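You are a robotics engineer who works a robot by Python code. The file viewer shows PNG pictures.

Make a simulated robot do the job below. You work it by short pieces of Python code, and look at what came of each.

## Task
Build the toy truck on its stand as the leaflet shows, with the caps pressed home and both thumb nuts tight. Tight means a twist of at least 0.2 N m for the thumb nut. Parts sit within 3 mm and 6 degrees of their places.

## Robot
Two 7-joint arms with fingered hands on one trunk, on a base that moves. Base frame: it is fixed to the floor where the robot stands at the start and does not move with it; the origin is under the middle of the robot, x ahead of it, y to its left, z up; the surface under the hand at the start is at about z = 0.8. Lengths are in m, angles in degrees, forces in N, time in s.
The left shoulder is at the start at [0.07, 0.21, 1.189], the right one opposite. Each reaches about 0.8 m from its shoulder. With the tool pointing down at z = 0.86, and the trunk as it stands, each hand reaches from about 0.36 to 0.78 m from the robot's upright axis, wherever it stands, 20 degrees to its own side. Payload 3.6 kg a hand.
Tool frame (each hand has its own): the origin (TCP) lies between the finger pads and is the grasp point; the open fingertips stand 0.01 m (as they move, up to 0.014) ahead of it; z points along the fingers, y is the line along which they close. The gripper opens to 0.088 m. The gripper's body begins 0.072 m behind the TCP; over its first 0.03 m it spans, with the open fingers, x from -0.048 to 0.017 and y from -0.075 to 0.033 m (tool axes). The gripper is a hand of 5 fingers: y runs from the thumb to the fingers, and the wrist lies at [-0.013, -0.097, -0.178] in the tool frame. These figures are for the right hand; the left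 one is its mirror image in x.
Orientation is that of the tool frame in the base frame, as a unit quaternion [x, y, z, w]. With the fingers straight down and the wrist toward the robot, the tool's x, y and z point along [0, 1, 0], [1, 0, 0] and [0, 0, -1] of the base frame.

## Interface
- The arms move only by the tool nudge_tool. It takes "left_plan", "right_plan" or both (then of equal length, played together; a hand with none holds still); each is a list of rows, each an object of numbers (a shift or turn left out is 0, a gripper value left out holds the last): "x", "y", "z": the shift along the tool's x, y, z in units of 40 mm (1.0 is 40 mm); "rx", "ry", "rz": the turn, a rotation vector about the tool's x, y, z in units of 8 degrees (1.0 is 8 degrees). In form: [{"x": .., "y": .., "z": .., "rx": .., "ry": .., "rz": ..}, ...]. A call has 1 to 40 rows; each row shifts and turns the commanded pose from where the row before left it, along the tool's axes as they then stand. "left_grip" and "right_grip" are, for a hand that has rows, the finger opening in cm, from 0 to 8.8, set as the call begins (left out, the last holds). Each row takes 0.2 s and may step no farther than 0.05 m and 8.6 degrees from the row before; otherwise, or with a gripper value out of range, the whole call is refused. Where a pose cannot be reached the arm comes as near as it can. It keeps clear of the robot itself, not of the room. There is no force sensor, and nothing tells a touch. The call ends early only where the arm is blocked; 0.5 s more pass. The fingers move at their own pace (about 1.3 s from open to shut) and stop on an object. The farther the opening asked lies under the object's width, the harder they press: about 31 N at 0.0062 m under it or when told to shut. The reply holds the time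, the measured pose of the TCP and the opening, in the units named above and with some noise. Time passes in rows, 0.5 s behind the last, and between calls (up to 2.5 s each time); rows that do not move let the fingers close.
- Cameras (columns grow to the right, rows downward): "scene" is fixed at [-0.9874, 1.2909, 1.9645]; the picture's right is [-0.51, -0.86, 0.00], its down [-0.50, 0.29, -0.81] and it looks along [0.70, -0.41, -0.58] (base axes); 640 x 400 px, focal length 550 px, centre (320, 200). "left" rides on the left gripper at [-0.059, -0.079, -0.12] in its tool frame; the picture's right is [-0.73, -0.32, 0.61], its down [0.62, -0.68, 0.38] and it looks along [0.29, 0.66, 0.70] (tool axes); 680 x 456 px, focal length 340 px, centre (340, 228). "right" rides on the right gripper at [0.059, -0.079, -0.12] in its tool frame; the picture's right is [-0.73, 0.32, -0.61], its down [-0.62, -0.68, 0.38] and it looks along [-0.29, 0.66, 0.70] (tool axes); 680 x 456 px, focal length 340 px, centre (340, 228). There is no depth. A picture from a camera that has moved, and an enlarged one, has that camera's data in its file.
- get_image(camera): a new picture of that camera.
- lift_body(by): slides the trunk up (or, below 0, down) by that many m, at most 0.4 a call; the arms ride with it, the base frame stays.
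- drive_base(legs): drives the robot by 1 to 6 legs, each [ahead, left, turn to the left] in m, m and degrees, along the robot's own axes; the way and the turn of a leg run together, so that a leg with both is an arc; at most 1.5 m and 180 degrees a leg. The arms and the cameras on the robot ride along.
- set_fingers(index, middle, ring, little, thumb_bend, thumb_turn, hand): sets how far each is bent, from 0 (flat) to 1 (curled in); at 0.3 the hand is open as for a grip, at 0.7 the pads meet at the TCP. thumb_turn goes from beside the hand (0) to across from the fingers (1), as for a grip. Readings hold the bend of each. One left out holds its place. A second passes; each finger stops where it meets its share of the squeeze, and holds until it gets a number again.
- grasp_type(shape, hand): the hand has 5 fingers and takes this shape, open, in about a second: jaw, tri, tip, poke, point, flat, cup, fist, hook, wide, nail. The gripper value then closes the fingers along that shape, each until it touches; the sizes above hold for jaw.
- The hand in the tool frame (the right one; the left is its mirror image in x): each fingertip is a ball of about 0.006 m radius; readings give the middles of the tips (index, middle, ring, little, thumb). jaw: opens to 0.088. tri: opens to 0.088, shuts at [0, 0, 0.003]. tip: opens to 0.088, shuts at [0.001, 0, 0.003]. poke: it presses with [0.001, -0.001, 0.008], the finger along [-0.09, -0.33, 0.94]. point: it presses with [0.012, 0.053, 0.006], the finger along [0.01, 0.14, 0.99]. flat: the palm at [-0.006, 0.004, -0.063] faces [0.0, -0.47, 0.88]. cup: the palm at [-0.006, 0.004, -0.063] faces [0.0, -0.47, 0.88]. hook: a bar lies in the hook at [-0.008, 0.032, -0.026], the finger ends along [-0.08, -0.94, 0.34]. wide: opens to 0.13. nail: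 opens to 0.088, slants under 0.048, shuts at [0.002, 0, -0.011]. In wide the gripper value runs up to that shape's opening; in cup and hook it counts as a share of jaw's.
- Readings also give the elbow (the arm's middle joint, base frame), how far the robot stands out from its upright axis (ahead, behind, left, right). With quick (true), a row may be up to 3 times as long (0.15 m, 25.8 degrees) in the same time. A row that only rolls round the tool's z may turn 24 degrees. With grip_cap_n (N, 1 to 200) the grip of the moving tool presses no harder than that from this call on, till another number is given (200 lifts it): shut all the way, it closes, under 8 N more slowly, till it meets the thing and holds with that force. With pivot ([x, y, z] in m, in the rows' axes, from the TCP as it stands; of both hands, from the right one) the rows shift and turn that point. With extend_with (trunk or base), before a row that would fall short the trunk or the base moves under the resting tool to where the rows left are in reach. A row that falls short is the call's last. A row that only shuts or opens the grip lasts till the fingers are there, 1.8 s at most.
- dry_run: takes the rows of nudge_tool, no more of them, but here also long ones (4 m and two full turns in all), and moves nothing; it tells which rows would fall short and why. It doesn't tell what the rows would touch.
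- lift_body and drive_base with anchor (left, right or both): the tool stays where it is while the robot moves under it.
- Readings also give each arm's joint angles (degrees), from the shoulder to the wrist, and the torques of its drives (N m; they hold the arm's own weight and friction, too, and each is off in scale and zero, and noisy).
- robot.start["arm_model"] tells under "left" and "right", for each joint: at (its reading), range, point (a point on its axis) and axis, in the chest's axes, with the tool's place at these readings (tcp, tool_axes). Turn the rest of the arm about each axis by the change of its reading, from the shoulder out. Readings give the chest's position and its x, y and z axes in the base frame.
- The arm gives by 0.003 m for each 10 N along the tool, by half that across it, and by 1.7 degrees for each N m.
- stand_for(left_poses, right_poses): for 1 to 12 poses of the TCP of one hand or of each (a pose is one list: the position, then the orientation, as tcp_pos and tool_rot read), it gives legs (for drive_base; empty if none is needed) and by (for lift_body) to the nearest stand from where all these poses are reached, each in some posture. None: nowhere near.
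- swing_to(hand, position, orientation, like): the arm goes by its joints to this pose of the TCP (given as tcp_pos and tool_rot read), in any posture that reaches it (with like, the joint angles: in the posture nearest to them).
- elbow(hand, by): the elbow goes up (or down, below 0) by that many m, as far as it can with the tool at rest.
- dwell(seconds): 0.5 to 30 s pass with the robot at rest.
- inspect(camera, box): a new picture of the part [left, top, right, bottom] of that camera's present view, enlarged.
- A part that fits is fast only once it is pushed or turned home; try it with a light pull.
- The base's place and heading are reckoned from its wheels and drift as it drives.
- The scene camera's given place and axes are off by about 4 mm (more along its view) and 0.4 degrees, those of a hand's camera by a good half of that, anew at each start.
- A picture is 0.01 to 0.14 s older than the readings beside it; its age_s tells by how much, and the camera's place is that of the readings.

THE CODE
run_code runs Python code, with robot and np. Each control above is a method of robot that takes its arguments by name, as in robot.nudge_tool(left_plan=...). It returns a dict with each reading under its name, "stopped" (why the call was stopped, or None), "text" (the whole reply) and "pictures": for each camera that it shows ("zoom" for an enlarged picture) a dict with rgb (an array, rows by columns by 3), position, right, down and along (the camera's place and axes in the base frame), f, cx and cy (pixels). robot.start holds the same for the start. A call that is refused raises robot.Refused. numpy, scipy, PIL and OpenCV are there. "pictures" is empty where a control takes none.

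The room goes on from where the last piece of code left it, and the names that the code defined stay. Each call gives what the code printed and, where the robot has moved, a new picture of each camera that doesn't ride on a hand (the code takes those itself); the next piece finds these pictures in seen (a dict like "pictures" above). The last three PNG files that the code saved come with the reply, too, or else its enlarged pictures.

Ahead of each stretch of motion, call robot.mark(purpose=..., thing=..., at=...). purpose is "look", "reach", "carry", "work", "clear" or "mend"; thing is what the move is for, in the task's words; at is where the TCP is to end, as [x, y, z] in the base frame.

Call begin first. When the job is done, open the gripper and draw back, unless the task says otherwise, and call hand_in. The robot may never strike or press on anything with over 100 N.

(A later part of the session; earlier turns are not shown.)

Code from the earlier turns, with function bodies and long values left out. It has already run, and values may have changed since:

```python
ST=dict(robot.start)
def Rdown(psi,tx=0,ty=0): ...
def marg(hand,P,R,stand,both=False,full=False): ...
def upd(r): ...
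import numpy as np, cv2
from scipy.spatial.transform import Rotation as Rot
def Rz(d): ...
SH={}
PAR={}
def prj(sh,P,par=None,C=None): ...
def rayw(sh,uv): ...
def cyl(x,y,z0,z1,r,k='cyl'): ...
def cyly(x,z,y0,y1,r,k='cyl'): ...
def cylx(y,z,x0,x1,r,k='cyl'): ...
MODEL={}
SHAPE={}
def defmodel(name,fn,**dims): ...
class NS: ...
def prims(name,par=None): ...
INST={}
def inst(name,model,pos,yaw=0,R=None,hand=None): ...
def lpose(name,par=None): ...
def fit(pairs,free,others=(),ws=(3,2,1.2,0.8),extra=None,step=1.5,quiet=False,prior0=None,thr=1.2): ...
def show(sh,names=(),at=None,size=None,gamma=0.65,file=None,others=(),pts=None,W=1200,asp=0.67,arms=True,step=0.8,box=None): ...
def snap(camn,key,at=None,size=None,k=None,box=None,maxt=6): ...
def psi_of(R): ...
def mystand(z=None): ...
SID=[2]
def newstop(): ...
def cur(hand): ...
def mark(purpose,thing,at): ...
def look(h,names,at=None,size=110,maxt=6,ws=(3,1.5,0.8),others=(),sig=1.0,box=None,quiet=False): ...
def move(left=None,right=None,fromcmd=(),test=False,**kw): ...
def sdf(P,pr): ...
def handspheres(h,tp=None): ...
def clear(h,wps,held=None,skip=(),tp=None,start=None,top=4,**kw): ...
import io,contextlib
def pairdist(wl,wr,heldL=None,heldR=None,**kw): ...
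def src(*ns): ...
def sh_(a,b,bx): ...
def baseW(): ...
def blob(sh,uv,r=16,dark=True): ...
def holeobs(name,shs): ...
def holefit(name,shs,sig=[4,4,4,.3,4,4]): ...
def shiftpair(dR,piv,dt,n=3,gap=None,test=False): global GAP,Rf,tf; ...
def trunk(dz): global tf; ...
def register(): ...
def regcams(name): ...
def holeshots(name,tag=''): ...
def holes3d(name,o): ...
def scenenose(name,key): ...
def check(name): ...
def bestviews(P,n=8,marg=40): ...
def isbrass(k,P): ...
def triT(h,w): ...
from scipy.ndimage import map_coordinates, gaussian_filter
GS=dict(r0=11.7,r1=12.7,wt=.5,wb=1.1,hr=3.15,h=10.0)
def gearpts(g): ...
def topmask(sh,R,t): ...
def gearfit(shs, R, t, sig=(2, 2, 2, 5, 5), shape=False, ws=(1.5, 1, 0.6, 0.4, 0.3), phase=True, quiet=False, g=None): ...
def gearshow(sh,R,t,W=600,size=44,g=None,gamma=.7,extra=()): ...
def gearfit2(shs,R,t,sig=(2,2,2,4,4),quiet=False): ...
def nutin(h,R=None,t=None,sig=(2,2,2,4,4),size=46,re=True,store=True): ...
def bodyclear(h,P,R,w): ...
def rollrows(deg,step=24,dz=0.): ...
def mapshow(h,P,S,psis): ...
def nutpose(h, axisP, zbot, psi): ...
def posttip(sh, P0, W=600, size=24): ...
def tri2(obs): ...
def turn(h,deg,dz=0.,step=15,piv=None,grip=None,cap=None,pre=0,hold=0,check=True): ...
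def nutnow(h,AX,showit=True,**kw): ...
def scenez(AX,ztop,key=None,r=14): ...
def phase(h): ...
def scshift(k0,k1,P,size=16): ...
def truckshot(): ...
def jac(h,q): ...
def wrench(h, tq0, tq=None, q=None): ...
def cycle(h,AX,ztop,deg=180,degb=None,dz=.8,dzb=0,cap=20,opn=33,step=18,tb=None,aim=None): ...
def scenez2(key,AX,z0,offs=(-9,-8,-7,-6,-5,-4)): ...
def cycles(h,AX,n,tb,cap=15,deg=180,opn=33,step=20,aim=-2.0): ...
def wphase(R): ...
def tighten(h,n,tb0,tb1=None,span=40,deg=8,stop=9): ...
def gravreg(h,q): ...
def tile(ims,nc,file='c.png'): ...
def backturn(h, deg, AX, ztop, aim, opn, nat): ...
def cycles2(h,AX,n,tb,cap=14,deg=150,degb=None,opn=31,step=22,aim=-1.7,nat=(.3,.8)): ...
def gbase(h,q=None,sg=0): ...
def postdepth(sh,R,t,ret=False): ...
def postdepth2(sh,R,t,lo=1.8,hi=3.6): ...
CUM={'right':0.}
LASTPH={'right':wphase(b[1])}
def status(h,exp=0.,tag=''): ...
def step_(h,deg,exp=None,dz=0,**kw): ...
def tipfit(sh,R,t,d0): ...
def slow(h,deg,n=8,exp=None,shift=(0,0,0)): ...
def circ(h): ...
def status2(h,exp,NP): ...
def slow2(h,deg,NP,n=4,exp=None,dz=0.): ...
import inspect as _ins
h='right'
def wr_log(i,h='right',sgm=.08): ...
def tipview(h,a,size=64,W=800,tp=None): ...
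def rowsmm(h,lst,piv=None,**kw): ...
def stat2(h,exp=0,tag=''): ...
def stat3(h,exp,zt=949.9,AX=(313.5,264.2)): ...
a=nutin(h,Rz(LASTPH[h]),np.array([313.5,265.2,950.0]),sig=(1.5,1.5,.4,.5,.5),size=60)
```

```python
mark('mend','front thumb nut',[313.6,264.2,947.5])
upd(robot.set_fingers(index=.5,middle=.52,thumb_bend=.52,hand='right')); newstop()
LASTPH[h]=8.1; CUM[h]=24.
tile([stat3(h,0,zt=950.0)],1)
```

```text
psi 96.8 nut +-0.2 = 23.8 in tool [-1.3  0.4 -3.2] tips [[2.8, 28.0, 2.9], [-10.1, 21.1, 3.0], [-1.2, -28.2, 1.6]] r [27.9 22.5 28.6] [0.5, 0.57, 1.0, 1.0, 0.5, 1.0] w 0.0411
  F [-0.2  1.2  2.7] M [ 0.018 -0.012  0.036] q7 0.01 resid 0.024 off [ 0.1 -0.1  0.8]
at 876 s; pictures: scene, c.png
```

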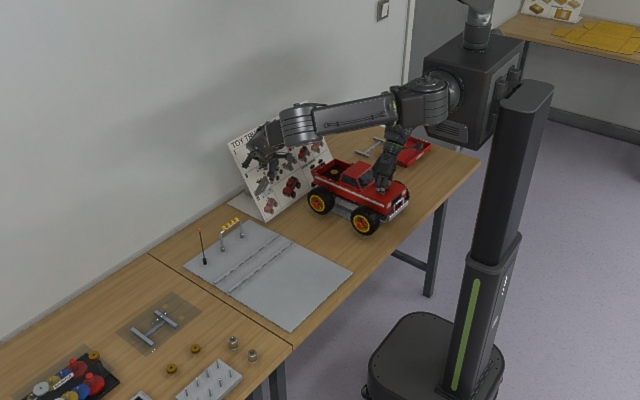

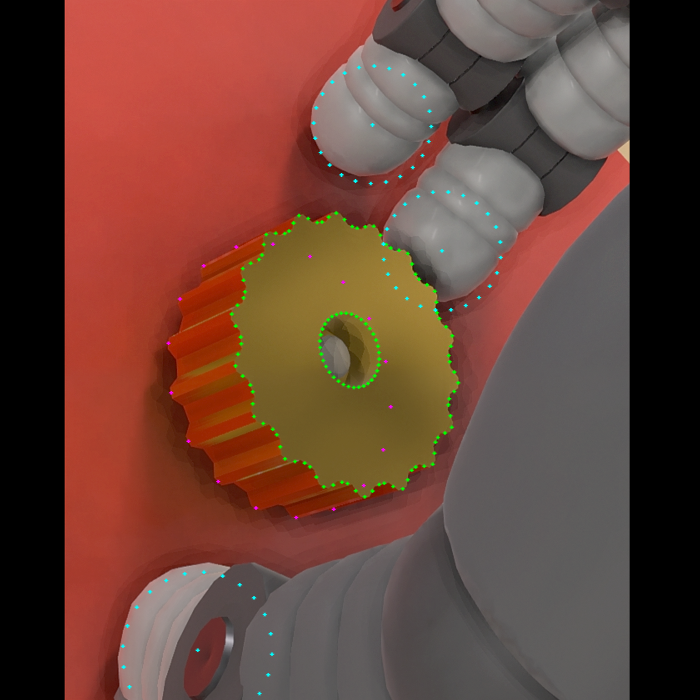

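```python
print(SID[0],[k for k in SH if isinstance(k,str) and k.startswith('R3')][-12:]); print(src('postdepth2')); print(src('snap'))
def topview(s,R,t,z=0.,size=10,W=800,gain=None):
    g=(np.arange(W)+.5-W/2)*size/W; X,Y=np.meshgrid(g,-g); P=np.c_[X.ravel(),Y.ravel(),np.full(X.size,z)]+t
    uv=prj(s,P); im=SH[s]['img'].astype(np.float32)
    o=np.stack([map_coordinates(im[...,c],[uv[:,1]-.5,uv[:,0]-.5],order=3) for c in range(3)],-1).reshape(W,W,3)
    lo,hi=np.percentile(o,[1,99.5]); return (255*np.clip((o-lo)/(hi-lo),0,1)).astype(np.uint8)
FITS={}
for sid,ph in ((SID[0]-3,16.),(SID[0],8.3)):
    s='R%d'%sid; R_,t_,_=gearfit2([s],Rz(ph),np.array([313.5,264.2,950.]),sig=(1.5,1.5,.5,.3,.3)); FITS[s]=(R_,t_); print(s,wphase(R_),t_,postdepth2(s,R_,t_))
tile([topview(s,*FITS[s]) for s in FITS],2)
```

```text
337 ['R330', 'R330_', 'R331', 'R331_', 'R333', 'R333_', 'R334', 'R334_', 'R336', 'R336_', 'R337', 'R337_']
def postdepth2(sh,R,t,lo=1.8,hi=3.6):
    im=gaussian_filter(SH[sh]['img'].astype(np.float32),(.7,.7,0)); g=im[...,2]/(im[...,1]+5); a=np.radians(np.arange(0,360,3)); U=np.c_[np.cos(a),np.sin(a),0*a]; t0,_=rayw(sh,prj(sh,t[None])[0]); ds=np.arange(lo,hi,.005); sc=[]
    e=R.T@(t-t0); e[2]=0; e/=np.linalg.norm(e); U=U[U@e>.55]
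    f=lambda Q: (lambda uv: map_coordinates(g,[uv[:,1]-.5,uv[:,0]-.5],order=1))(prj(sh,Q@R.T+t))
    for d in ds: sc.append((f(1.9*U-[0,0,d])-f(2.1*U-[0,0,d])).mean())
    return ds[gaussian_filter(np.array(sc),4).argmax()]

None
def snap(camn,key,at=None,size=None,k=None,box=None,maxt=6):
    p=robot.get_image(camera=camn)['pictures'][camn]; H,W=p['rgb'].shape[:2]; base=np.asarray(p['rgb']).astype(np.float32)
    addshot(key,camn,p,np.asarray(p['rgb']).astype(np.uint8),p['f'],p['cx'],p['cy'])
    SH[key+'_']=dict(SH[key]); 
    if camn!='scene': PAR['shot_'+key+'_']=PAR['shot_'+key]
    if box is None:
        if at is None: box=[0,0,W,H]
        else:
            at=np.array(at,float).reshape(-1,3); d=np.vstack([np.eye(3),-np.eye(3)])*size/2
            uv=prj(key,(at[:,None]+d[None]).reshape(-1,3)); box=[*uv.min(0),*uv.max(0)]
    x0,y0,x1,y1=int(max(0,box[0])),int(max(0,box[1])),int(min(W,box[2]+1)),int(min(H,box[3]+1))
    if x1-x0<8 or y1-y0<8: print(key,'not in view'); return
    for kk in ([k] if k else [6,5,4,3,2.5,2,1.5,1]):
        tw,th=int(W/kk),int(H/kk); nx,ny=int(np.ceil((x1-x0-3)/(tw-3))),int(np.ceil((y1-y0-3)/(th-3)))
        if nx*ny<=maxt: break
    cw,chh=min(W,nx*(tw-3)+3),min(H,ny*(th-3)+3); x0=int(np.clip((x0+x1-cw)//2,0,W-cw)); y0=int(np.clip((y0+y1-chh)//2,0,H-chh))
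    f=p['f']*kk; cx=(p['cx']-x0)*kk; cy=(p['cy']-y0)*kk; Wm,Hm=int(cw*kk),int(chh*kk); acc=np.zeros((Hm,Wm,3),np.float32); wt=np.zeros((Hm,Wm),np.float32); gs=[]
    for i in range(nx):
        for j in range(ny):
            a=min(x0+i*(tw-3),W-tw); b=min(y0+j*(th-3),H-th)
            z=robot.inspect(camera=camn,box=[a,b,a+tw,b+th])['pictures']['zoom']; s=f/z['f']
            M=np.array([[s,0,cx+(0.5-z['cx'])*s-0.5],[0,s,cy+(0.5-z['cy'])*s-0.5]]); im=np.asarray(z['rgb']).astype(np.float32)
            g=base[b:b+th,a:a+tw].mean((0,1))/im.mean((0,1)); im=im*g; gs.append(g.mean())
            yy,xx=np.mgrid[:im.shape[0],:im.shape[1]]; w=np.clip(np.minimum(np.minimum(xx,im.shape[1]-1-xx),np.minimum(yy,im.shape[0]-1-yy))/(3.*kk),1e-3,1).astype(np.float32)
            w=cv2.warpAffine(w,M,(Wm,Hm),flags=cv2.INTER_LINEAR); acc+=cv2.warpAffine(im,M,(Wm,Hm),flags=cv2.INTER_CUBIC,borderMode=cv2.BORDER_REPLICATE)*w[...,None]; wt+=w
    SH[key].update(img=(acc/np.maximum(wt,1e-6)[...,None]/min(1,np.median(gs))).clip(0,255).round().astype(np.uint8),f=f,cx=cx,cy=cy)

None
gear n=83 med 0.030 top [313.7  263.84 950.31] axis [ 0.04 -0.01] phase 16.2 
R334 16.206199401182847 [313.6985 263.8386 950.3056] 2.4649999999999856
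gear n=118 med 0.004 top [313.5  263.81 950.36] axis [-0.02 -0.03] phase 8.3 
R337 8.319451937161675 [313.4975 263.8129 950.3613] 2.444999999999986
at 876 s; pictures: c.png
```

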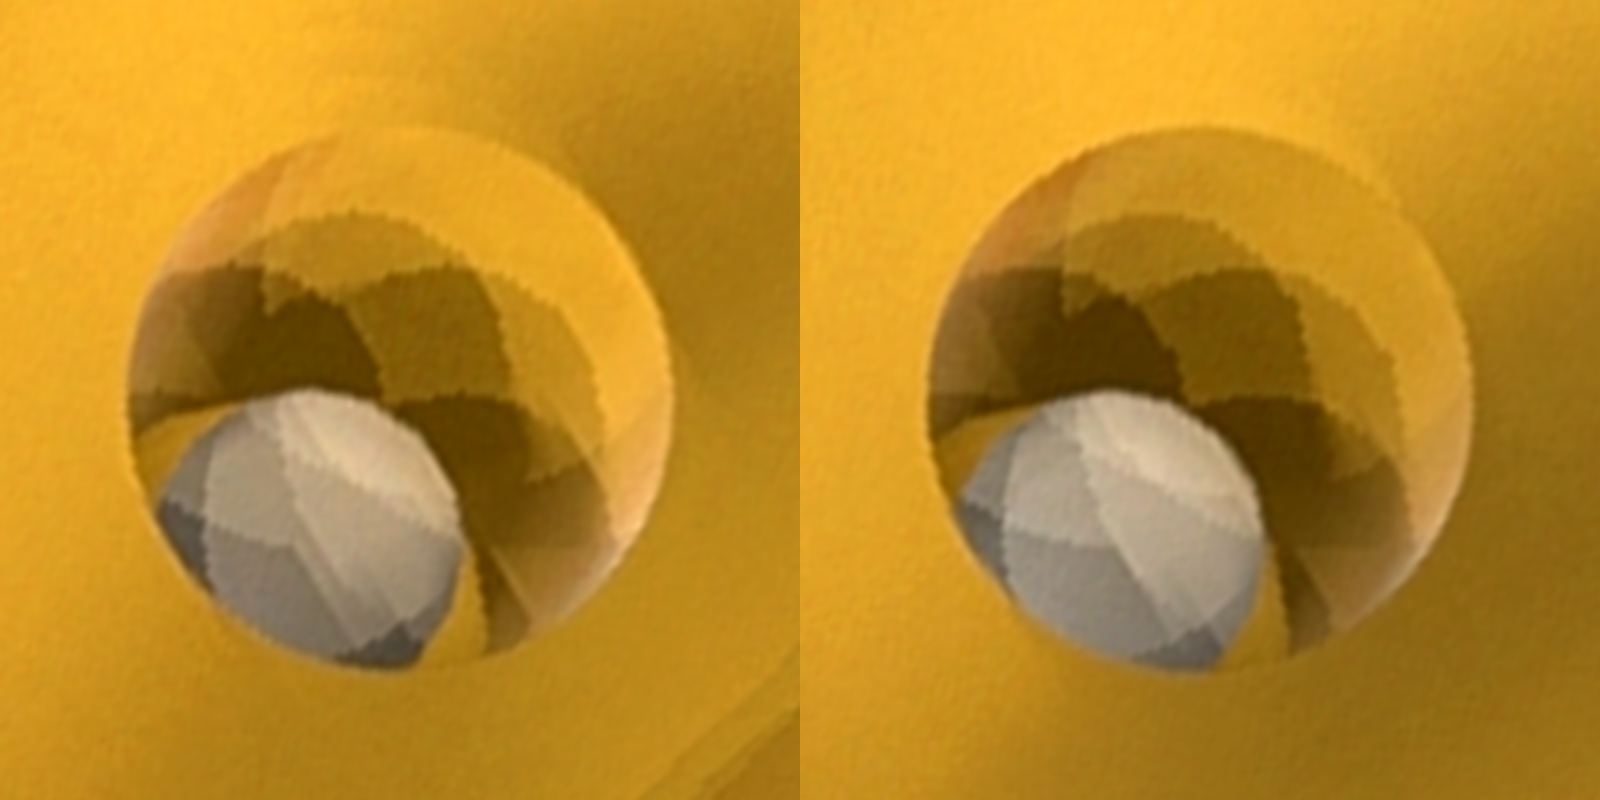

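```python
def lensdepth(s,R,t,rp=2.0,rh=3.38,verbose=False):
    im=SH[s]['img'].astype(np.float32); lin=(im/255.)**2.2
    o,_=rayw(s,prj(s,t[None])[0]); e=(o-t); H=e[2]; e[2]=0; L=np.linalg.norm(e); e/=L; n=np.cross([0,0,1.],e)
    res=[]
    for lat in np.arange(-1.0,1.01,.1):
        xs=np.arange(-1.2,4.2,.01); P=t+xs[:,None]*e+lat*n; uv=prj(s,P)
        c=np.stack([map_coordinates(im[...,k],[uv[:,1]-.5,uv[:,0]-.5],order=1) for k in range(3)],-1)
        g=c[:,2]-0.15*c[:,1]; g=gaussian_filter(g,3); dg=np.gradient(g)
        def edge(sg,lo,hi):
            m=(xs>lo)&(xs<hi); i=np.where(m)[0][np.argmax(sg*dg[m])]; w=np.clip(sg*dg[i-22:i+23],0,None); return (w*xs[i-22:i+23]).sum()/w.sum()
        x1=edge(1,-.7,1.2); x2=edge(-1,2.6,3.8)
        x1c=x1-(x2-np.sqrt(rh**2-lat**2))      # referred to the rim
        d=2.4
        for _ in range(5):
            k=(H+d)/H; xp=-np.sqrt(max(rp**2-(lat*k)**2,0)); d=(x1c-xp)*H/(L-x1c)
        res.append((d,x1,x2-np.sqrt(rh**2-lat**2)))
    res=np.array(res); return res[:,0].mean(),res[:,0].std(),res[:,2].mean(),H,L
for s,ph in (('R311',12),('R316',16.3),('R317',16.3),('R320',15.9),('R326',16),('R327',16),('R330',16),('R331',16),('R333',16),('R334',16.2),('R337',8.3)):
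    if s not in SH: continue
    if s not in FITS:
        with contextlib.redirect_stdout(io.StringIO()): R_,t_,_=gearfit2([s],Rz(ph),np.array([313.5,264.0,950.2]),sig=(1.5,1.5,.5,.3,.3))
        FITS[s]=(R_,t_)
    try: print(s,'phase %.1f'%wphase(FITS[s][0]),np.round(lensdepth(s,*FITS[s]),3))
    except Exception as ex: print(s,ex)
for k in range(3):
    s='R337_%d'%k; snap('right',s,at=FITS['R337'][1],size=56,maxt=2)
    with contextlib.redirect_stdout(io.StringIO()): R_,t_,_=gearfit2([s],*FITS['R337'],sig=(1.5,1.5,.5,.3,.3))
    print(s,'phase %.1f'%wphase(R_),np.round(lensdepth(s,R_,t_),3))
tile([topview('R337',*FITS['R337'],W=300)],1)
```

```text
R311 phase 12.0 [  2.399   0.045   0.044 132.895 100.59 ]
R316 phase 16.3 [  2.39    0.069   0.028 132.556 100.915]
R317 phase 16.4 [  2.363   0.039   0.057 131.048 101.053]
R320 phase 15.9 [  2.412   0.101   0.028 126.718 100.659]
R327 phase 16.0 [  2.448   0.145  -0.019 131.715 102.887]
R330 phase 15.9 [    nan     nan     nan 128.855 101.418]
R331 phase 15.8 [  2.358   0.199   0.096 129.507  99.676]
R333 phase 15.9 [  2.795   0.633  -0.12  130.774 103.387]
R334 phase 16.2 [  2.482   0.09    0.031 116.804 103.225]
R337 phase 8.3 [  2.474   0.061   0.037 116.326 103.068]
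R337_0 phase 8.3 [  2.47    0.057   0.04  116.326 103.068]
R337_1 phase 8.3 [  2.472   0.058   0.039 116.324 103.068]
R337_2 phase 8.3 [  2.468   0.059   0.039 116.313 103.056]
at 876 s; pictures: c.png
```

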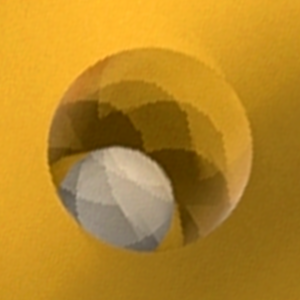

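```python
for n in ('roll','ant'):
    print(n,SHAPE[n],{k:PAR[k] for k in PAR if isinstance(k,str) and k.startswith(n+'.')} ); print(lpose(n)[1],np.degrees(Rot.from_matrix(lpose(n)[0]).as_rotvec()))
    try: print(prims(n))
    except Exception as e: print(e)
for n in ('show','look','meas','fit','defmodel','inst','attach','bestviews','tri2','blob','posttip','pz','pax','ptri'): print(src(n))
```

```text
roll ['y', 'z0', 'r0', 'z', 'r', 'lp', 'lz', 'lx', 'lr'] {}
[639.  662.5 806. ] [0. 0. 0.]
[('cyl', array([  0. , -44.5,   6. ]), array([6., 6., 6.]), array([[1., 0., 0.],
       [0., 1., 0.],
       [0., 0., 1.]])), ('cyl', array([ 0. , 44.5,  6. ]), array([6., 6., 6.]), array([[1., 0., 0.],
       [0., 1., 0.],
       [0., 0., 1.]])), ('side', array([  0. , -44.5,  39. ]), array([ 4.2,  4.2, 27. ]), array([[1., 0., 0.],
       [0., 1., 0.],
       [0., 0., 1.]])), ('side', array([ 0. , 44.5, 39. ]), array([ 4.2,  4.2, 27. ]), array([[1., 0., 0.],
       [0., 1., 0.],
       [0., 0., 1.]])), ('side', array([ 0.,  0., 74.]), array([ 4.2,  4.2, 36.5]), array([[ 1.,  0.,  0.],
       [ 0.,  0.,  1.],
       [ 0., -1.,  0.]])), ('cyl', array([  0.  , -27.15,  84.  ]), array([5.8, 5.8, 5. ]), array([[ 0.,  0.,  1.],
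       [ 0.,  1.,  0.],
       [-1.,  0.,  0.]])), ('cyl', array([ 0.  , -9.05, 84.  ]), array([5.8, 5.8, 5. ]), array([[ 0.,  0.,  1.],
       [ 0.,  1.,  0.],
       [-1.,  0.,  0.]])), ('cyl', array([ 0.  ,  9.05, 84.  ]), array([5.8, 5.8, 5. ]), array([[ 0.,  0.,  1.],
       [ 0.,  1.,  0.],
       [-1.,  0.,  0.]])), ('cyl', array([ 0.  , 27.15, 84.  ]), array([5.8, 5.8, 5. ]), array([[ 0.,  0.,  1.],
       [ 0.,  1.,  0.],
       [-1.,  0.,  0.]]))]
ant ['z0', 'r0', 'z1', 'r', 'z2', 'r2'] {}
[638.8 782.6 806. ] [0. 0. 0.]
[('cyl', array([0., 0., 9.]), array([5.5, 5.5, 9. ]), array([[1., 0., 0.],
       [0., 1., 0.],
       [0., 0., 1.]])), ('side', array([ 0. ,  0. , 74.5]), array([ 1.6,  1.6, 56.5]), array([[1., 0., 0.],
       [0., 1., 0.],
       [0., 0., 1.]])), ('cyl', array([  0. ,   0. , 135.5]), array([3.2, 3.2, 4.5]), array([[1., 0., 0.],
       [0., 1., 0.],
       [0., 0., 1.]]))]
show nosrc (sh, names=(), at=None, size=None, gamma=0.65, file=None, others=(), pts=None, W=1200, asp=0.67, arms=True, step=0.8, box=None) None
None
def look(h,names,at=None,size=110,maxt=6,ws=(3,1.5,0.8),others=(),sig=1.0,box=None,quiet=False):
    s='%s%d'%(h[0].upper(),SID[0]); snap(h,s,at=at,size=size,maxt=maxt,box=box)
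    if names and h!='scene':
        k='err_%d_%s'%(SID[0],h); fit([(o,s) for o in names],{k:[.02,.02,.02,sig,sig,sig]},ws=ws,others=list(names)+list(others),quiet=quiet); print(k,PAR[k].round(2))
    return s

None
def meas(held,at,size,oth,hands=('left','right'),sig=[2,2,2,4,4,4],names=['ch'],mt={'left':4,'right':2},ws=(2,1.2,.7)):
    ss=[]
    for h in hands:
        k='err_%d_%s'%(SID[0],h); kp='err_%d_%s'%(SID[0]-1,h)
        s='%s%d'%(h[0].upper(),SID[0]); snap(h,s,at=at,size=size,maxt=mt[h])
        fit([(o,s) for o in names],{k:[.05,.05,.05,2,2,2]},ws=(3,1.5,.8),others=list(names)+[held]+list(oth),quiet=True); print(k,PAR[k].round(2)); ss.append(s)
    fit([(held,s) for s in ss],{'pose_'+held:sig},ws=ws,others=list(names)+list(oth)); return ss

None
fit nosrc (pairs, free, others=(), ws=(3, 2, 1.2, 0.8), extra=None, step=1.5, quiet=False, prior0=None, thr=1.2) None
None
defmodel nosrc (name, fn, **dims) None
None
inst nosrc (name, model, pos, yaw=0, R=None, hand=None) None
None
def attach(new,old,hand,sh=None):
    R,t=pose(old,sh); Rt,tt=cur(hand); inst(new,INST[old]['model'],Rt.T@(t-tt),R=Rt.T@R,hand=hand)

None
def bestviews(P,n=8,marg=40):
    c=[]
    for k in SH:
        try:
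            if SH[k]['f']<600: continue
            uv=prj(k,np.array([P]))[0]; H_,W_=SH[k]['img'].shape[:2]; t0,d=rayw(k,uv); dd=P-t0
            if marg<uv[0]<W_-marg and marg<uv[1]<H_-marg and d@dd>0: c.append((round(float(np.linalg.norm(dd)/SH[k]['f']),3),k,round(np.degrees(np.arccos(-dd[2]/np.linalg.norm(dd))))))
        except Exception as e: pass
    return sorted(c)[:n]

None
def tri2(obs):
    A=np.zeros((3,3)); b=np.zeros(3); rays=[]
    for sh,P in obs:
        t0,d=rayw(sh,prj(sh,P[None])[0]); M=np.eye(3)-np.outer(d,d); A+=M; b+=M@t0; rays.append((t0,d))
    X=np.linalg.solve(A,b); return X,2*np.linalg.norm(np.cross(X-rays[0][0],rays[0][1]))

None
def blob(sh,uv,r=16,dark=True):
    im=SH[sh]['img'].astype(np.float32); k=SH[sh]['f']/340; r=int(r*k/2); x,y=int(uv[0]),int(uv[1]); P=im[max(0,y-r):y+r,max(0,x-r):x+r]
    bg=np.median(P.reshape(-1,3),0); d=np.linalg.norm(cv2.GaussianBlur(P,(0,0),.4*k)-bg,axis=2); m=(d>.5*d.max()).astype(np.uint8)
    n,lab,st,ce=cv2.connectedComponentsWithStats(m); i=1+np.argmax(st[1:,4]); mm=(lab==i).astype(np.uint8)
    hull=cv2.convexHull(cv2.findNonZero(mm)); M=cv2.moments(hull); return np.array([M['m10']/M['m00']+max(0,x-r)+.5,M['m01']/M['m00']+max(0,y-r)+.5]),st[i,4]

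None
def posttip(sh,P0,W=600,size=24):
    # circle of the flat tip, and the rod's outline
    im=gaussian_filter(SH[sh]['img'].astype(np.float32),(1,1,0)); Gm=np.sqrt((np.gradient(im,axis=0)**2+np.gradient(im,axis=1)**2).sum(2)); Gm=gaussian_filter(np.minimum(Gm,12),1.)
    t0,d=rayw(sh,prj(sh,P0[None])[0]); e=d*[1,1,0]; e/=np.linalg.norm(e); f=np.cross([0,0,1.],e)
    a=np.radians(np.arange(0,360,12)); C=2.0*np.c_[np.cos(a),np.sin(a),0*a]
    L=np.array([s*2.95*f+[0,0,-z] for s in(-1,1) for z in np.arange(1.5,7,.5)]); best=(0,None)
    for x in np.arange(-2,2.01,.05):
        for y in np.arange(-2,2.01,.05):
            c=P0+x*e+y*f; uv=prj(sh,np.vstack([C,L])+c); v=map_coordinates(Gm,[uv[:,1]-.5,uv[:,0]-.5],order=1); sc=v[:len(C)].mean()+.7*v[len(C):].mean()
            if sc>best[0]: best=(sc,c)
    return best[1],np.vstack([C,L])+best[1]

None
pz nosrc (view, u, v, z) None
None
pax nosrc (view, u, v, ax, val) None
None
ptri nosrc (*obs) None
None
at 876 s; pictures: none, as the robot has not moved
```

```python
print(bestviews(np.array([639,662.5,880.])),bestviews(np.array([638.8,782.6,940.])),bestviews(np.array([638.8,782.6,815.])),bestviews(np.array([354.6,214.3,945.])),bestviews(np.array([474,307.,922.])),bestviews(np.array([474,218.5,922.])),sep='\n')
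def crop(s,P,size,W=600,gamma=.7,asp=1.):
    P=np.array(P,float); im=SH[s]['img']; c=prj(s,P[None])[0]; hw=size/2*SH[s]['f']/np.linalg.norm(rayw(s,c)[0]-P); k=W/(2*hw); H=int(W*asp)
    M=np.array([[k,0,W/2-k*c[0]+(k-1)/2],[0,k,H/2-k*c[1]+(k-1)/2]]); src_=(255*(im/255.)**gamma).astype(np.uint8)
    if k<.7: src_=cv2.GaussianBlur(src_,(0,0),.4/k)
    return cv2.warpAffine(src_,M,(W,H),flags=cv2.INTER_CUBIC)
s='S%d'%SID[0]; snap('scene',s,at=[[639,662.5,850],[638.8,782.6,880]],size=150,k=6,maxt=4)
tile([crop('L140',[639,662.5,850],130,W=800),crop(s,[639,722,865],260,W=800)],2)
print([f for f in __import__('os').listdir('.') if 'leaf' in f.lower() or 'step' in f.lower()][:20])
```

```text
[(0.265, 'L140', 57), (0.335, 'L1b', 43), (0.385, 'R110', 50), (0.52, 'R72', 81), (0.52, 'R73', 81), (0.52, 'R74', 81), (0.52, 'R77', 81), (0.521, 'R67', 81)]
[(0.292, 'L110', 64), (0.315, 'L1b', 48), (0.442, 'R110', 67), (0.511, 'S8w', 52), (0.573, 'R67', 85), (0.574, 'R84', 85), (0.58, 'R105w', 79), (0.581, 'R86', 79)]
[(0.151, 'L122', 51), (0.368, 'L1b', 40), (0.38, 'L110', 43), (0.414, 'R125w', 76), (0.421, 'R124w', 76), (0.518, 'R110', 52), (0.535, 'S8w', 49), (0.535, 'Sw4', 49)]
[(0.044, 'L46', 23), (0.048, 'L47', 25), (0.055, 'R63', 50), (0.081, 'L90', 19), (0.085, 'R126w', 65), (0.085, 'R127w', 65), (0.098, 'R125w', 69), (0.104, 'R122w', 71)]
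[(0.075, 'L59', 53), (0.076, 'L58', 53), (0.076, 'L77', 38), (0.08, 'L57', 49), (0.082, 'L56', 44), (0.082, 'L73', 37), (0.084, 'L72', 36), (0.09, 'L117w', 60)]
[(0.079, 'R118w', 54), (0.095, 'R117w', 60), (0.095, 'R117x', 60), (0.1, 'R116w', 62), (0.1, 'R116x', 62), (0.12, 'L105', 60), (0.121, 'L107', 60), (0.122, 'L103', 58)]
[]
at 876 s; pictures: c.png
```

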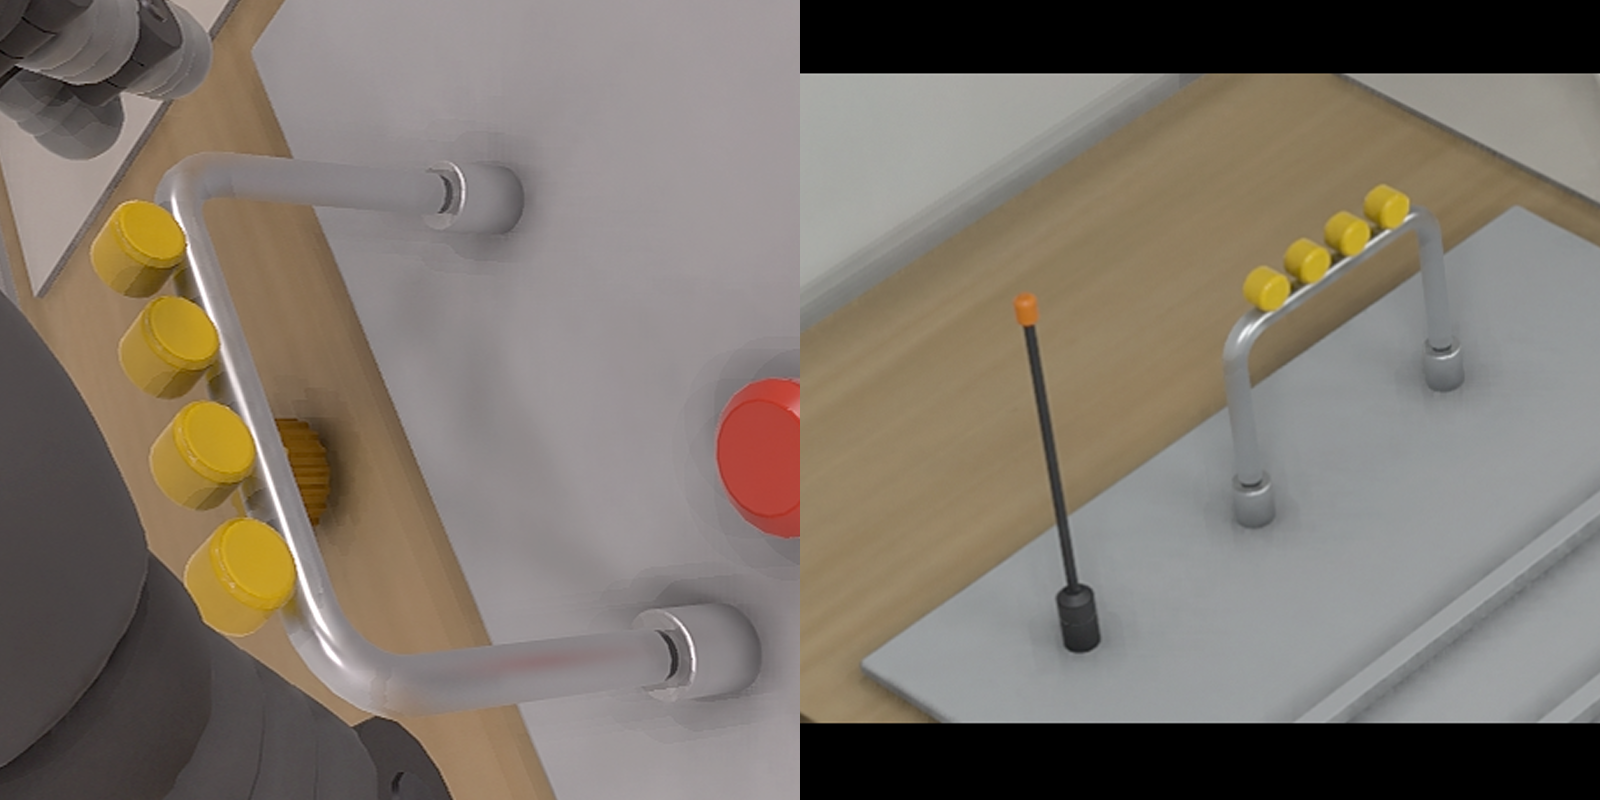

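```python
print(mystand())
for z in (1.39,1.35,1.31,1.27,1.23,1.19):
    S=mystand(z); o=['%.2f'%z]
    for nm,P,pss in (('rollpick',(639,662.5,883),(0,)),('rollup',(639,662.5,1020),(0,)),('rollput',(474,263,990),(0,)),('rollhov',(474,263,1080),(0,)),('antpick',(638.8,782.6,944),(-30,0,30,60)),('antput',(354.6,214.3,1074),(-90,-60,-30,0)),('anthov',(354.6,214.3,1120),(-90,-60,-30))):
        o.append(nm+' '+'/'.join('%.0f'%marg('left',np.array(P)/1000,Rdown(p),S) for p in pss))
    print(' | '.join(o))
print(ST['left_joint angles'],cur('left')[1],psi_of(cur('left')[0]),ST['trunk travel left (down, up)'],ST['right_joint angles'])
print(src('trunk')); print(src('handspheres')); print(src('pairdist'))
```

```text
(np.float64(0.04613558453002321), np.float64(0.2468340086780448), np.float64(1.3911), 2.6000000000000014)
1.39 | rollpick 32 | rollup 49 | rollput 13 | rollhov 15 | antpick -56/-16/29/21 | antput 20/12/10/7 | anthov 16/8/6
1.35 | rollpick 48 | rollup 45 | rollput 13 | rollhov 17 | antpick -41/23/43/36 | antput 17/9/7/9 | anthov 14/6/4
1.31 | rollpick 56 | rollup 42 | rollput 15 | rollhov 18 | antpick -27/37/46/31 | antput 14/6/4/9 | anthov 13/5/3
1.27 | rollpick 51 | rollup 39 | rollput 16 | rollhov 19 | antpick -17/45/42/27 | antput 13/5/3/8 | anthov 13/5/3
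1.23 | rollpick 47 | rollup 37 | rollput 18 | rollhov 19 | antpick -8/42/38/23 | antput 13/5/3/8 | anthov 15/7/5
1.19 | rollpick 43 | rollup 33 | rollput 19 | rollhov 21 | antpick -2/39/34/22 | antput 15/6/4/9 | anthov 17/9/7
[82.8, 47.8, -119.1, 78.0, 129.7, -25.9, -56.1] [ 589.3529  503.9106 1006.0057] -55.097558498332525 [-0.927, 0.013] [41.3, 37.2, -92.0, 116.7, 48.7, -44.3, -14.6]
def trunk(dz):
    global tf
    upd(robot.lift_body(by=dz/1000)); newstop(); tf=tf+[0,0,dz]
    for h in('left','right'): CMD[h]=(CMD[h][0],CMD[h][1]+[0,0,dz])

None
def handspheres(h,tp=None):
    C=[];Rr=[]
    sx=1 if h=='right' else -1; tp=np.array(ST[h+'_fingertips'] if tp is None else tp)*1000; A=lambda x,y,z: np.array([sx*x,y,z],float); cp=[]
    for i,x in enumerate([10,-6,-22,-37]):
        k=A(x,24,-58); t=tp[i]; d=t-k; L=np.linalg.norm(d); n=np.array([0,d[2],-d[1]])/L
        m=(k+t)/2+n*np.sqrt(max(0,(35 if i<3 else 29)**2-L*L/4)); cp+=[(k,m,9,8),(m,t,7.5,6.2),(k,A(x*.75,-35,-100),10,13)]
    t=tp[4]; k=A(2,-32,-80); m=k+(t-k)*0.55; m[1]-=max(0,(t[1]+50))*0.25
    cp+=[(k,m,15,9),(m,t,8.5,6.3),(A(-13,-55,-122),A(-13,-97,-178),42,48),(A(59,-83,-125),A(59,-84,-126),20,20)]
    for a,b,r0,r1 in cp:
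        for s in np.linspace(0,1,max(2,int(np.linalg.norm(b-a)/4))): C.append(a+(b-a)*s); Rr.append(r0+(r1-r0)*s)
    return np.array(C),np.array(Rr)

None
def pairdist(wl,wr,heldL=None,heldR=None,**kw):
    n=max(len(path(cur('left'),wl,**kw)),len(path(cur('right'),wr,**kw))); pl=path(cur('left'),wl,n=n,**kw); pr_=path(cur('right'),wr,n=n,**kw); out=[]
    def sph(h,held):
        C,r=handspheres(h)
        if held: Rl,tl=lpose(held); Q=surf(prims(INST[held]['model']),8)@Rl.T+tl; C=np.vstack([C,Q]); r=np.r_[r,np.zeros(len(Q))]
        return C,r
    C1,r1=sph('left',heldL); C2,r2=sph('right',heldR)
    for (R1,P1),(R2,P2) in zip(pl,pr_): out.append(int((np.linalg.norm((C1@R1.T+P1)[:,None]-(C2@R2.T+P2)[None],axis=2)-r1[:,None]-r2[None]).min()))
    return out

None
at 876 s; pictures: none, as the robot has not moved
```

```python
CR=np.array([59,-79,-120.]); RC=np.array([[-0.73,0.32,-0.61],[-0.62,-0.68,0.38],[-0.29,0.66,0.70]])
def camocc(h,R,t,X,C=None,r=None):
    m=np.array([1,1,1.]) if h=='right' else np.array([-1,1,1.]); c=CR*m; Rc=RC.copy() if h=='right' else np.array([[-0.73,-0.32,0.61],[0.62,-0.68,0.38],[0.29,0.66,0.70]])
    if C is None: C,r=handspheres(h)
    k=(np.linalg.norm(C-c,axis=1)>45)&(C[:,2]>-105); C=C[k]; r=r[k]
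    x=R.T@(np.array(X,float)-t)-c; d=np.linalg.norm(x); e=x/d; p=Rc@x; uv=np.array([340+340*p[0]/p[2],228+340*p[1]/p[2]])
    s=np.clip((C-c)@e,0,d); gap=(np.linalg.norm(C-c-s[:,None]*e,axis=1)-r).min()
    return uv,d,gap,R@c+t
def seesworld(cam_,X,objs=('bo',),skip=6):
    X=np.array(X,float); d=np.linalg.norm(cam_-X); s=np.arange(skip,min(d,160),1.5); Pp=X+s[:,None]*(cam_-X)/d; g=99
    for o in objs: Ro,to=lpose(o); g=min(g,sdf((Pp-to)@Ro,prims(INST[o]['model'])).min())
    return g
TG={'pegR':(474,218.5,926),'pegL':(474,307.1,926),'ant':(354.6,214.3,946)}
Cr,rr_=handspheres('right'); Cl,rl_=handspheres('left',triT('left',10))
LP_=[(Rdown(0),np.array([474,263,990.])),(Rdown(0),np.array([474,263,1030.])),(Rdown(-90),np.array([354.6,214.3,1080.]))]
res=[]
for u in range(420,561,20):
  for v in range(60,181,20):
    for z in (900,930,960,990):
      for ps in (75,90,105,120,135,150):
        R=Rdown(ps); t=np.array([u,v,z],float); o=[camocc('right',R,t,X,Cr,rr_) for X in TG.values()]
        if any(not(30<a[0][0]<650 and 30<a[0][1]<426) or a[2]<9 for a in o): continue
        W_=Cr@R.T+t; dl=min((np.linalg.norm(W_[:,None]-(Cl@R1.T+t1)[None],axis=2)-rr_[:,None]-rl_[None]).min() for R1,t1 in LP_)
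        if dl<45: continue
        g=[seesworld(o[0][3],X) for X in TG.values()]
        if min(g)<1.5: continue
        dw=min((sdf((W_-lpose(ob)[1])@lpose(ob)[0],prims(INST[ob]['model']))-rr_).min() for ob in ('bo','wRR','wFR','leaf','kRR','tray'))
        if dw<30: continue
        res.append((sum(a[1] for a in o),u,v,z,ps,[int(a[1]) for a in o],[int(a[2]) for a in o],np.round(g,1),int(dl),int(dw),o[0][3].round()))
res.sort(key=lambda x:x[0]); print(len(res))
for r in res[:14]: print(r[1:],'marg %.0f'%marg('right',np.array(r[1:4])/1000,Rdown(r[4]),mystand()))
```

```text
11
(480, 140, 960, 90, [226, 295, 214], [9, 16, 51], array([ 2.3,  2.4, 12.2]), 59, 31, array([ 421.,   61., 1080.])) marg 45
(500, 140, 990, 75, [236, 297, 223], [39, 41, 56], array([ 5.1,  5.6, 12.8]), 55, 53, array([ 423.,   79., 1110.])) marg 43
(480, 140, 990, 90, [247, 311, 234], [13, 17, 51], array([ 4. ,  5.2, 12.6]), 60, 45, array([ 421.,   61., 1110.])) marg 43
(500, 140, 990, 90, [244, 309, 240], [27, 27, 53], array([ 4. , 10.8, 12.5]), 56, 53, array([ 441.,   61., 1110.])) marg 42
(500, 120, 990, 75, [248, 313, 235], [40, 41, 55], array([ 3.8,  5.6, 12.6]), 75, 66, array([ 423.,   59., 1110.])) marg 44
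(520, 140, 990, 105, [250, 317, 266], [26, 16, 51], array([ 3.3, 13.5, 12.1]), 58, 54, array([ 483.,   48., 1110.])) marg 34
(480, 120, 990, 90, [261, 327, 247], [15, 19, 50], array([ 2.8,  5.2, 12.4]), 79, 61, array([ 421.,   41., 1110.])) marg 43
(500, 120, 990, 90, [257, 325, 253], [27, 27, 52], array([ 2.9, 10.8, 12.3]), 75, 66, array([ 441.,   41., 1110.])) marg 42
(520, 120, 990, 105, [264, 334, 279], [23, 15, 50], array([ 2.2, 13.5, 11.9]), 78, 67, array([ 483.,   28., 1110.])) marg 33
(480, 100, 990, 90, [275, 344, 262], [16, 20, 50], array([ 1.8,  5.2, 12.2]), 98, 77, array([ 421.,   21., 1110.])) marg 43
(500, 100, 990, 90, [271, 341, 267], [27, 27, 52], array([ 1.8, 10.8, 12.1]), 95, 74, array([ 441.,   21., 1110.])) marg 41
at 876 s; pictures: none, as the robot has not moved
```

```python
PR=np.array([510,128,990.]); PL=np.array([639,662.5,925.])
wr=[(np.array([313.6,264,985.]),Rdown(96.5),20),(np.array([345,195,1015.]),Rdown(96)),(np.array([440,132,1008.]),Rdown(95)),(PR,Rdown(95))]
wl=[(np.array([600,580,1000.]),Rdown(-32)),(np.array([636,655,960.]),Rdown(-3)),(PL,Rdown(0),20)]
clear('right',wr,skip=('nF',)); clear('left',wl); print(pairdist(wl,wr))
if move(left=wl,right=wr,test=True):
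    mark('reach','roll bar',PL)
    move(left=wl,right=wr,lg=32)
    sL=look('left',[],at=[639,662.5,850],size=110,maxt=6)
    show(sL,['roll'],at=[639,662.5,850],size=150)
```

```text
clear: hand-bo 3.2 @1/33 [3.0, 28.0, 3.0]; hand-ch 14.7 @1/33 [-10.0, 21.0, 3.0]; hand-fbA 47.7 @1/33 [3.0, 28.0, 3.0]; hand-dkA 50.7 @1/33 [3.0, 28.0, 3.0]
clear: hand-roll 25.7 @33/33 [-6.0, 23.0, 3.0]; hand-ant 77.5 @33/33 [33.0, 13.0, -32.0]
[283, 284, 295, 321, 348, 369, 389, 408, 412, 410, 410]
n=11 every row is in reach
left rows 11 at [639.6 662.9 925.2] off [0.6 0.4 0.2] deg [-0.01  0.29 -0.16] w 31.2 q [73.1, 41.5, -127.5, 51.1, 107.8, -8.1, 8.1]
right rows 11 at [509.8 125.7 989. ] off [-0.2 -2.3 -1. ] deg [0.35 0.4  0.07] w 39.5 q [55.3, 46.0, -80.9, 89.0, 100.9, -52.6, -65.0]
stop 338 t 878.3 chest z 1.3896
at 878 s; pictures: scene, L338.png
```

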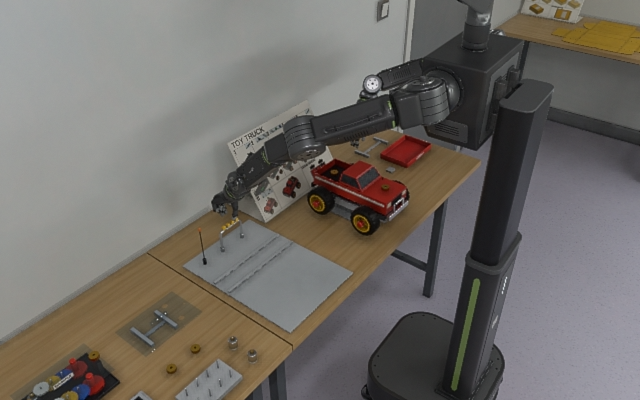

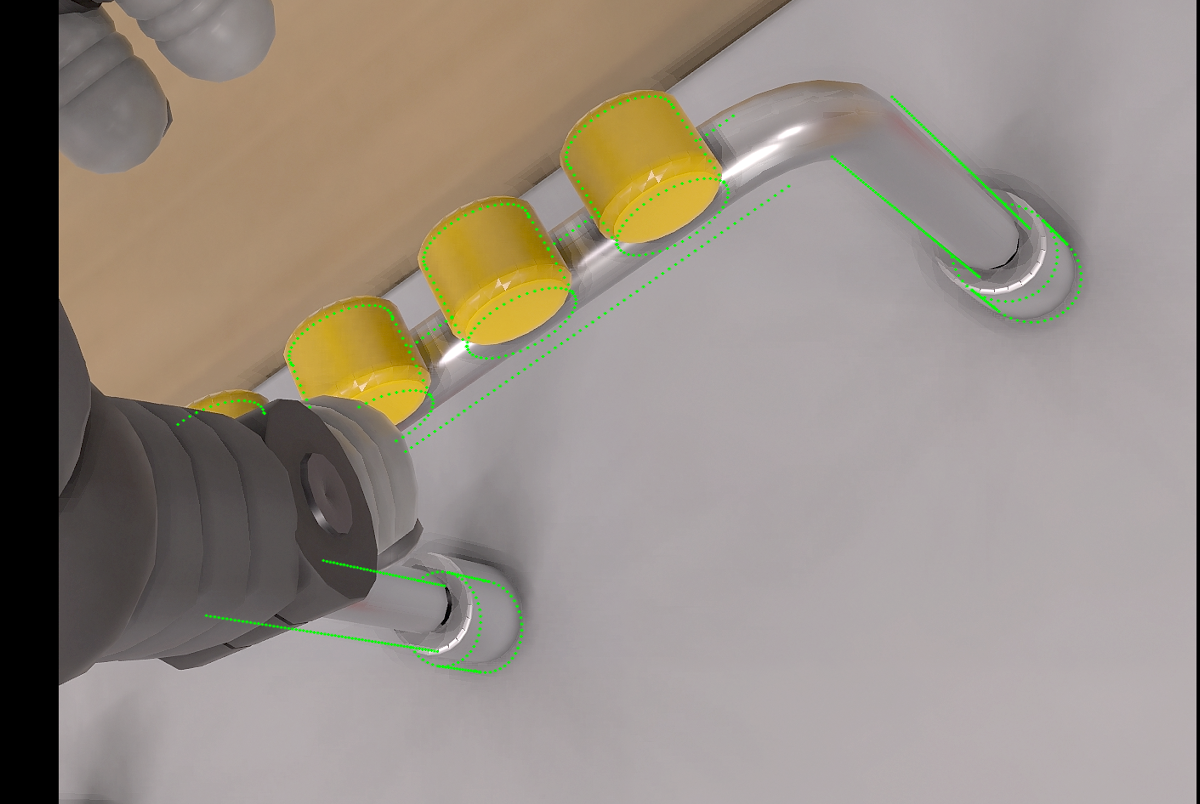

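```python
print([k for k in PAR if isinstance(k,str) and ('roll' in k or 'ant' in k)],{k:PAR[k] for k in PAR if isinstance(k,str) and ('roll' in k or 'ant' in k)})
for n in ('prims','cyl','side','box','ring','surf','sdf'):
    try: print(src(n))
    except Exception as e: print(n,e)
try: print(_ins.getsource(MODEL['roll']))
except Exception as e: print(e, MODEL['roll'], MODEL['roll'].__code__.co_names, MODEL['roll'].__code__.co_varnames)
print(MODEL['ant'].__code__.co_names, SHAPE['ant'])
tile([crop('L338',[639,645,885],45,W=900),crop('L338',[639,618,815],35,W=900)],2)
```

```text
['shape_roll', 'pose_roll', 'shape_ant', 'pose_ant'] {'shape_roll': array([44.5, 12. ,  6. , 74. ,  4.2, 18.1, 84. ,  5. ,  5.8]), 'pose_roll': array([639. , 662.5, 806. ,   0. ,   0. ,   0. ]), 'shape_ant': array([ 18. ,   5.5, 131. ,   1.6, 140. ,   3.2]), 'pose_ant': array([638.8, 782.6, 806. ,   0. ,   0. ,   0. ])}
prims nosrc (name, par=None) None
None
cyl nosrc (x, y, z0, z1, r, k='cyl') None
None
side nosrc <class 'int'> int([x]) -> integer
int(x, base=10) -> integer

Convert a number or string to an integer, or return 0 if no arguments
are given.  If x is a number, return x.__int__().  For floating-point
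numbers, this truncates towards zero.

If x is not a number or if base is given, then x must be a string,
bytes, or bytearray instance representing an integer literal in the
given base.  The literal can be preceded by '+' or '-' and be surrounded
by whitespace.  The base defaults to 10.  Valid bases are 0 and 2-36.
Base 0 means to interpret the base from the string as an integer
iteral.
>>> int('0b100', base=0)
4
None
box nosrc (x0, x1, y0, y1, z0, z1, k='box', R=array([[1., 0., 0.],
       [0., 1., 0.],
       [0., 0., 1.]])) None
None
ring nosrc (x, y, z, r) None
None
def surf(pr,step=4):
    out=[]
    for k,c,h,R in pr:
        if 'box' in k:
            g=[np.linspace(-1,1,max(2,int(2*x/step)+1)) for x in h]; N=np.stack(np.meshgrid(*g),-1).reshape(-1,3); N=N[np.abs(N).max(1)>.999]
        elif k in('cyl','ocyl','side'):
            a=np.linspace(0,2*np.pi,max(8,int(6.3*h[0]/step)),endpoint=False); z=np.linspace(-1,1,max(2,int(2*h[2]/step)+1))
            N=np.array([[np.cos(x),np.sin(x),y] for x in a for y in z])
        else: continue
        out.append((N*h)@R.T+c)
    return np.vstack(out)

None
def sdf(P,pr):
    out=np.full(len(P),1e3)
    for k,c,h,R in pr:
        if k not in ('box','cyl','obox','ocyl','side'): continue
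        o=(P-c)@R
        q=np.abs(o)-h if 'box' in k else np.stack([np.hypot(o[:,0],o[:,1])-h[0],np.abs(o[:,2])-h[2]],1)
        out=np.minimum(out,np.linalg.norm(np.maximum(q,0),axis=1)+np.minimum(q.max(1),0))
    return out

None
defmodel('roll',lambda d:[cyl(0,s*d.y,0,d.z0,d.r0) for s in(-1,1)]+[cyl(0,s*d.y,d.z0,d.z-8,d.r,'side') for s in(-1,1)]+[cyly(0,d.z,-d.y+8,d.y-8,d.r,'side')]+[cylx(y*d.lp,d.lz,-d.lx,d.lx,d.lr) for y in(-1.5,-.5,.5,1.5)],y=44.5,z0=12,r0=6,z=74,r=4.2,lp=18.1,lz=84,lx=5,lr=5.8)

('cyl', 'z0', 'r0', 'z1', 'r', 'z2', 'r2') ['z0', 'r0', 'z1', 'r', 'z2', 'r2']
at 878 s; pictures: c.png
```

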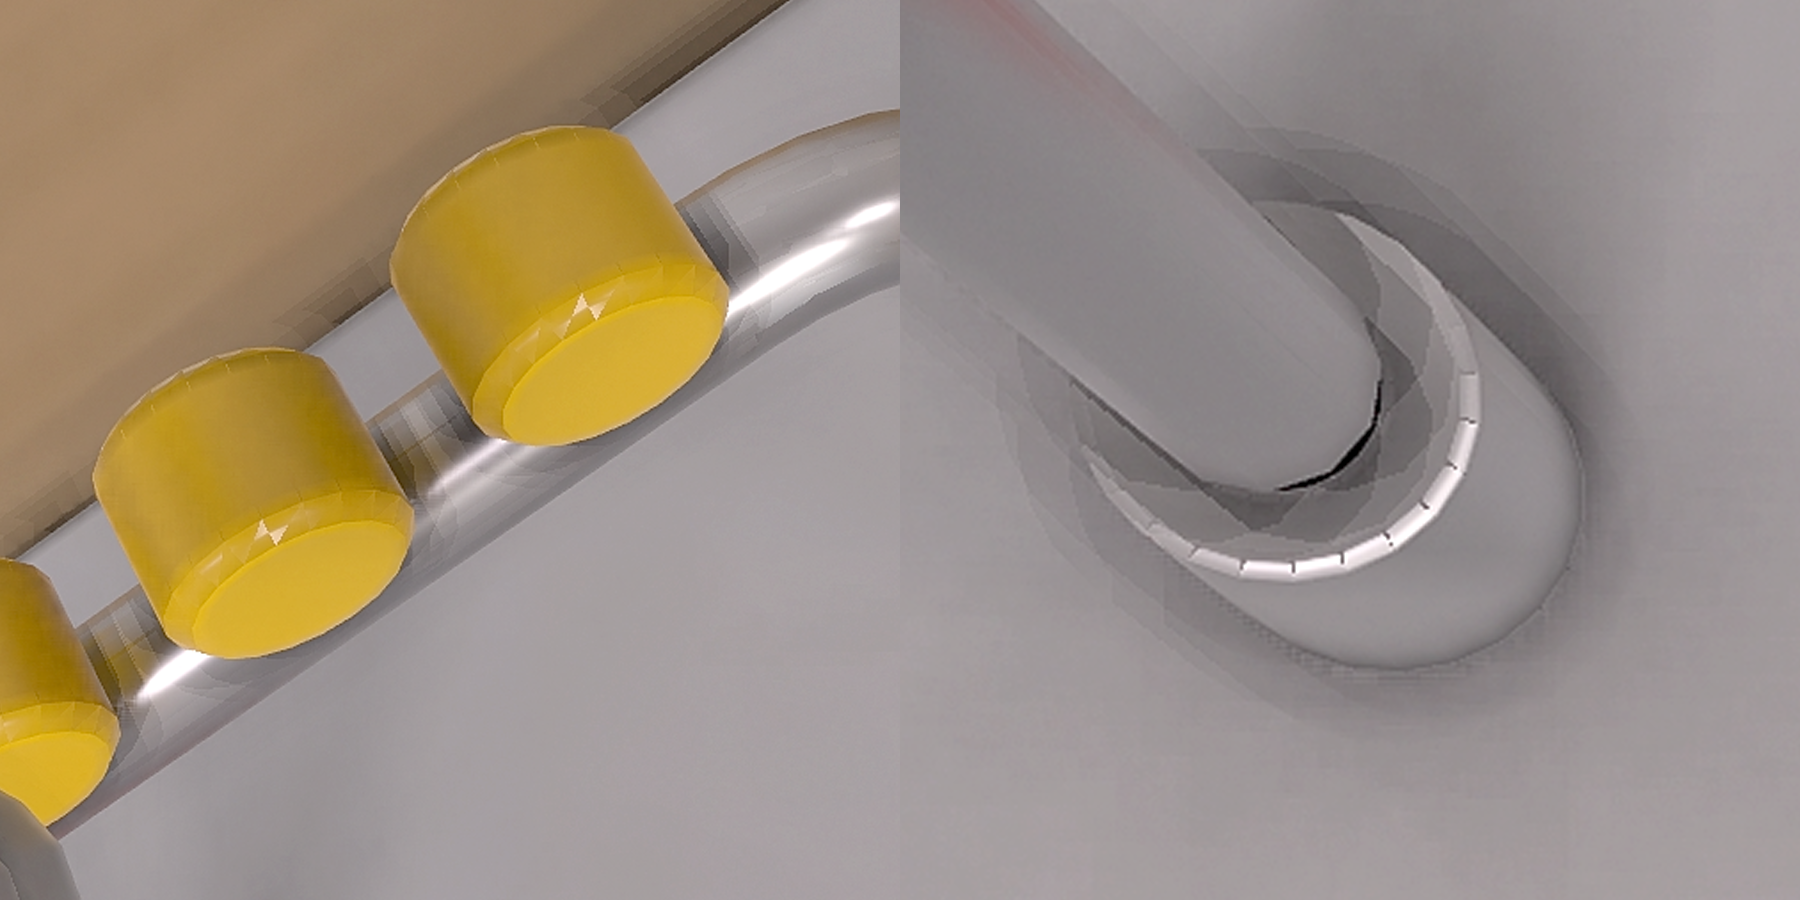

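```python
defmodel('roll2',lambda d:[cyl(0,s*d.y,0.2,d.z0,d.r0) for s in(-1,1)]+[cyl(0,s*d.y,d.z0+3,d.z-9,d.r,'side') for s in(-1,1)]+[cyly(0,d.z,-d.y+10,d.y-10,d.r,'side')]
  +[cylx(y*d.lp,d.lz,-d.lx+d.ch,d.lx-d.ch,d.lr) for y in(-1.5,-.5,.5,1.5)]+[cylx(y*d.lp,d.lz,-d.lx,d.lx,d.lr-d.ch) for y in(-1.5,-.5,.5,1.5)],y=44.5,z0=13,r0=6,z=75,r=4,lp=18,lz=85,lx=5,lr=6,ch=1.2)
inst('r2','roll2',[639,662.5,806])
print(SH['L140'].keys(),'err_140_left' in PAR)
fit([('r2','L338')],{'pose_r2':[2,2,.5,.3,.3,2],'shape_roll2':[.5,1,.3,1.5,.3,.3,1.5,.5,.3,.3]},ws=(3,2,1.2,.8))
fit([('r2','L338'),('r2','L140')],{'pose_r2':[2,2,.5,.3,.3,2],'shape_roll2':[.5,1,.3,1.5,.3,.3,1.5,.5,.3,.3],'err_140_left':[.1,.1,.1,3,3,3]},ws=(4,3,2,1.2,.8))
print(PAR['pose_r2'].round(2),dict(zip(SHAPE['roll2'],PAR['shape_roll2'].round(2))))
show('L338',['r2'],at=[639,662.5,850],size=140,file='a.png'); show('L140',['r2'],at=[639,662.5,850],size=150,file='b.png',asp=1,W=900)
```

```text
dict_keys(['cam', 'R', 't', 'img', 'f', 'cx', 'cy', 'stand', 'n', 'tool', 'tips', 'elbow', 'shoulder', 'stop']) True
  r2/L338 n=463/485 med=0.03 in0.3=96%
  r2/L338 n=473/496 med=0.04 in0.3=94%
  r2/L140 n=599/614 med=0.07 in0.3=84%
[640.44 662.41 805.95   0.08  -0.16  -0.14] {'y': np.float64(43.93), 'z0': np.float64(14.7), 'r0': np.float64(6.46), 'z': np.float64(75.03), 'r': np.float64(3.92), 'lp': np.float64(17.98), 'lz': np.float64(84.2), 'lx': np.float64(4.94), 'lr': np.float64(6.42), 'ch': np.float64(0.93)}
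at 878 s; pictures: a.png.png, b.png.png
```

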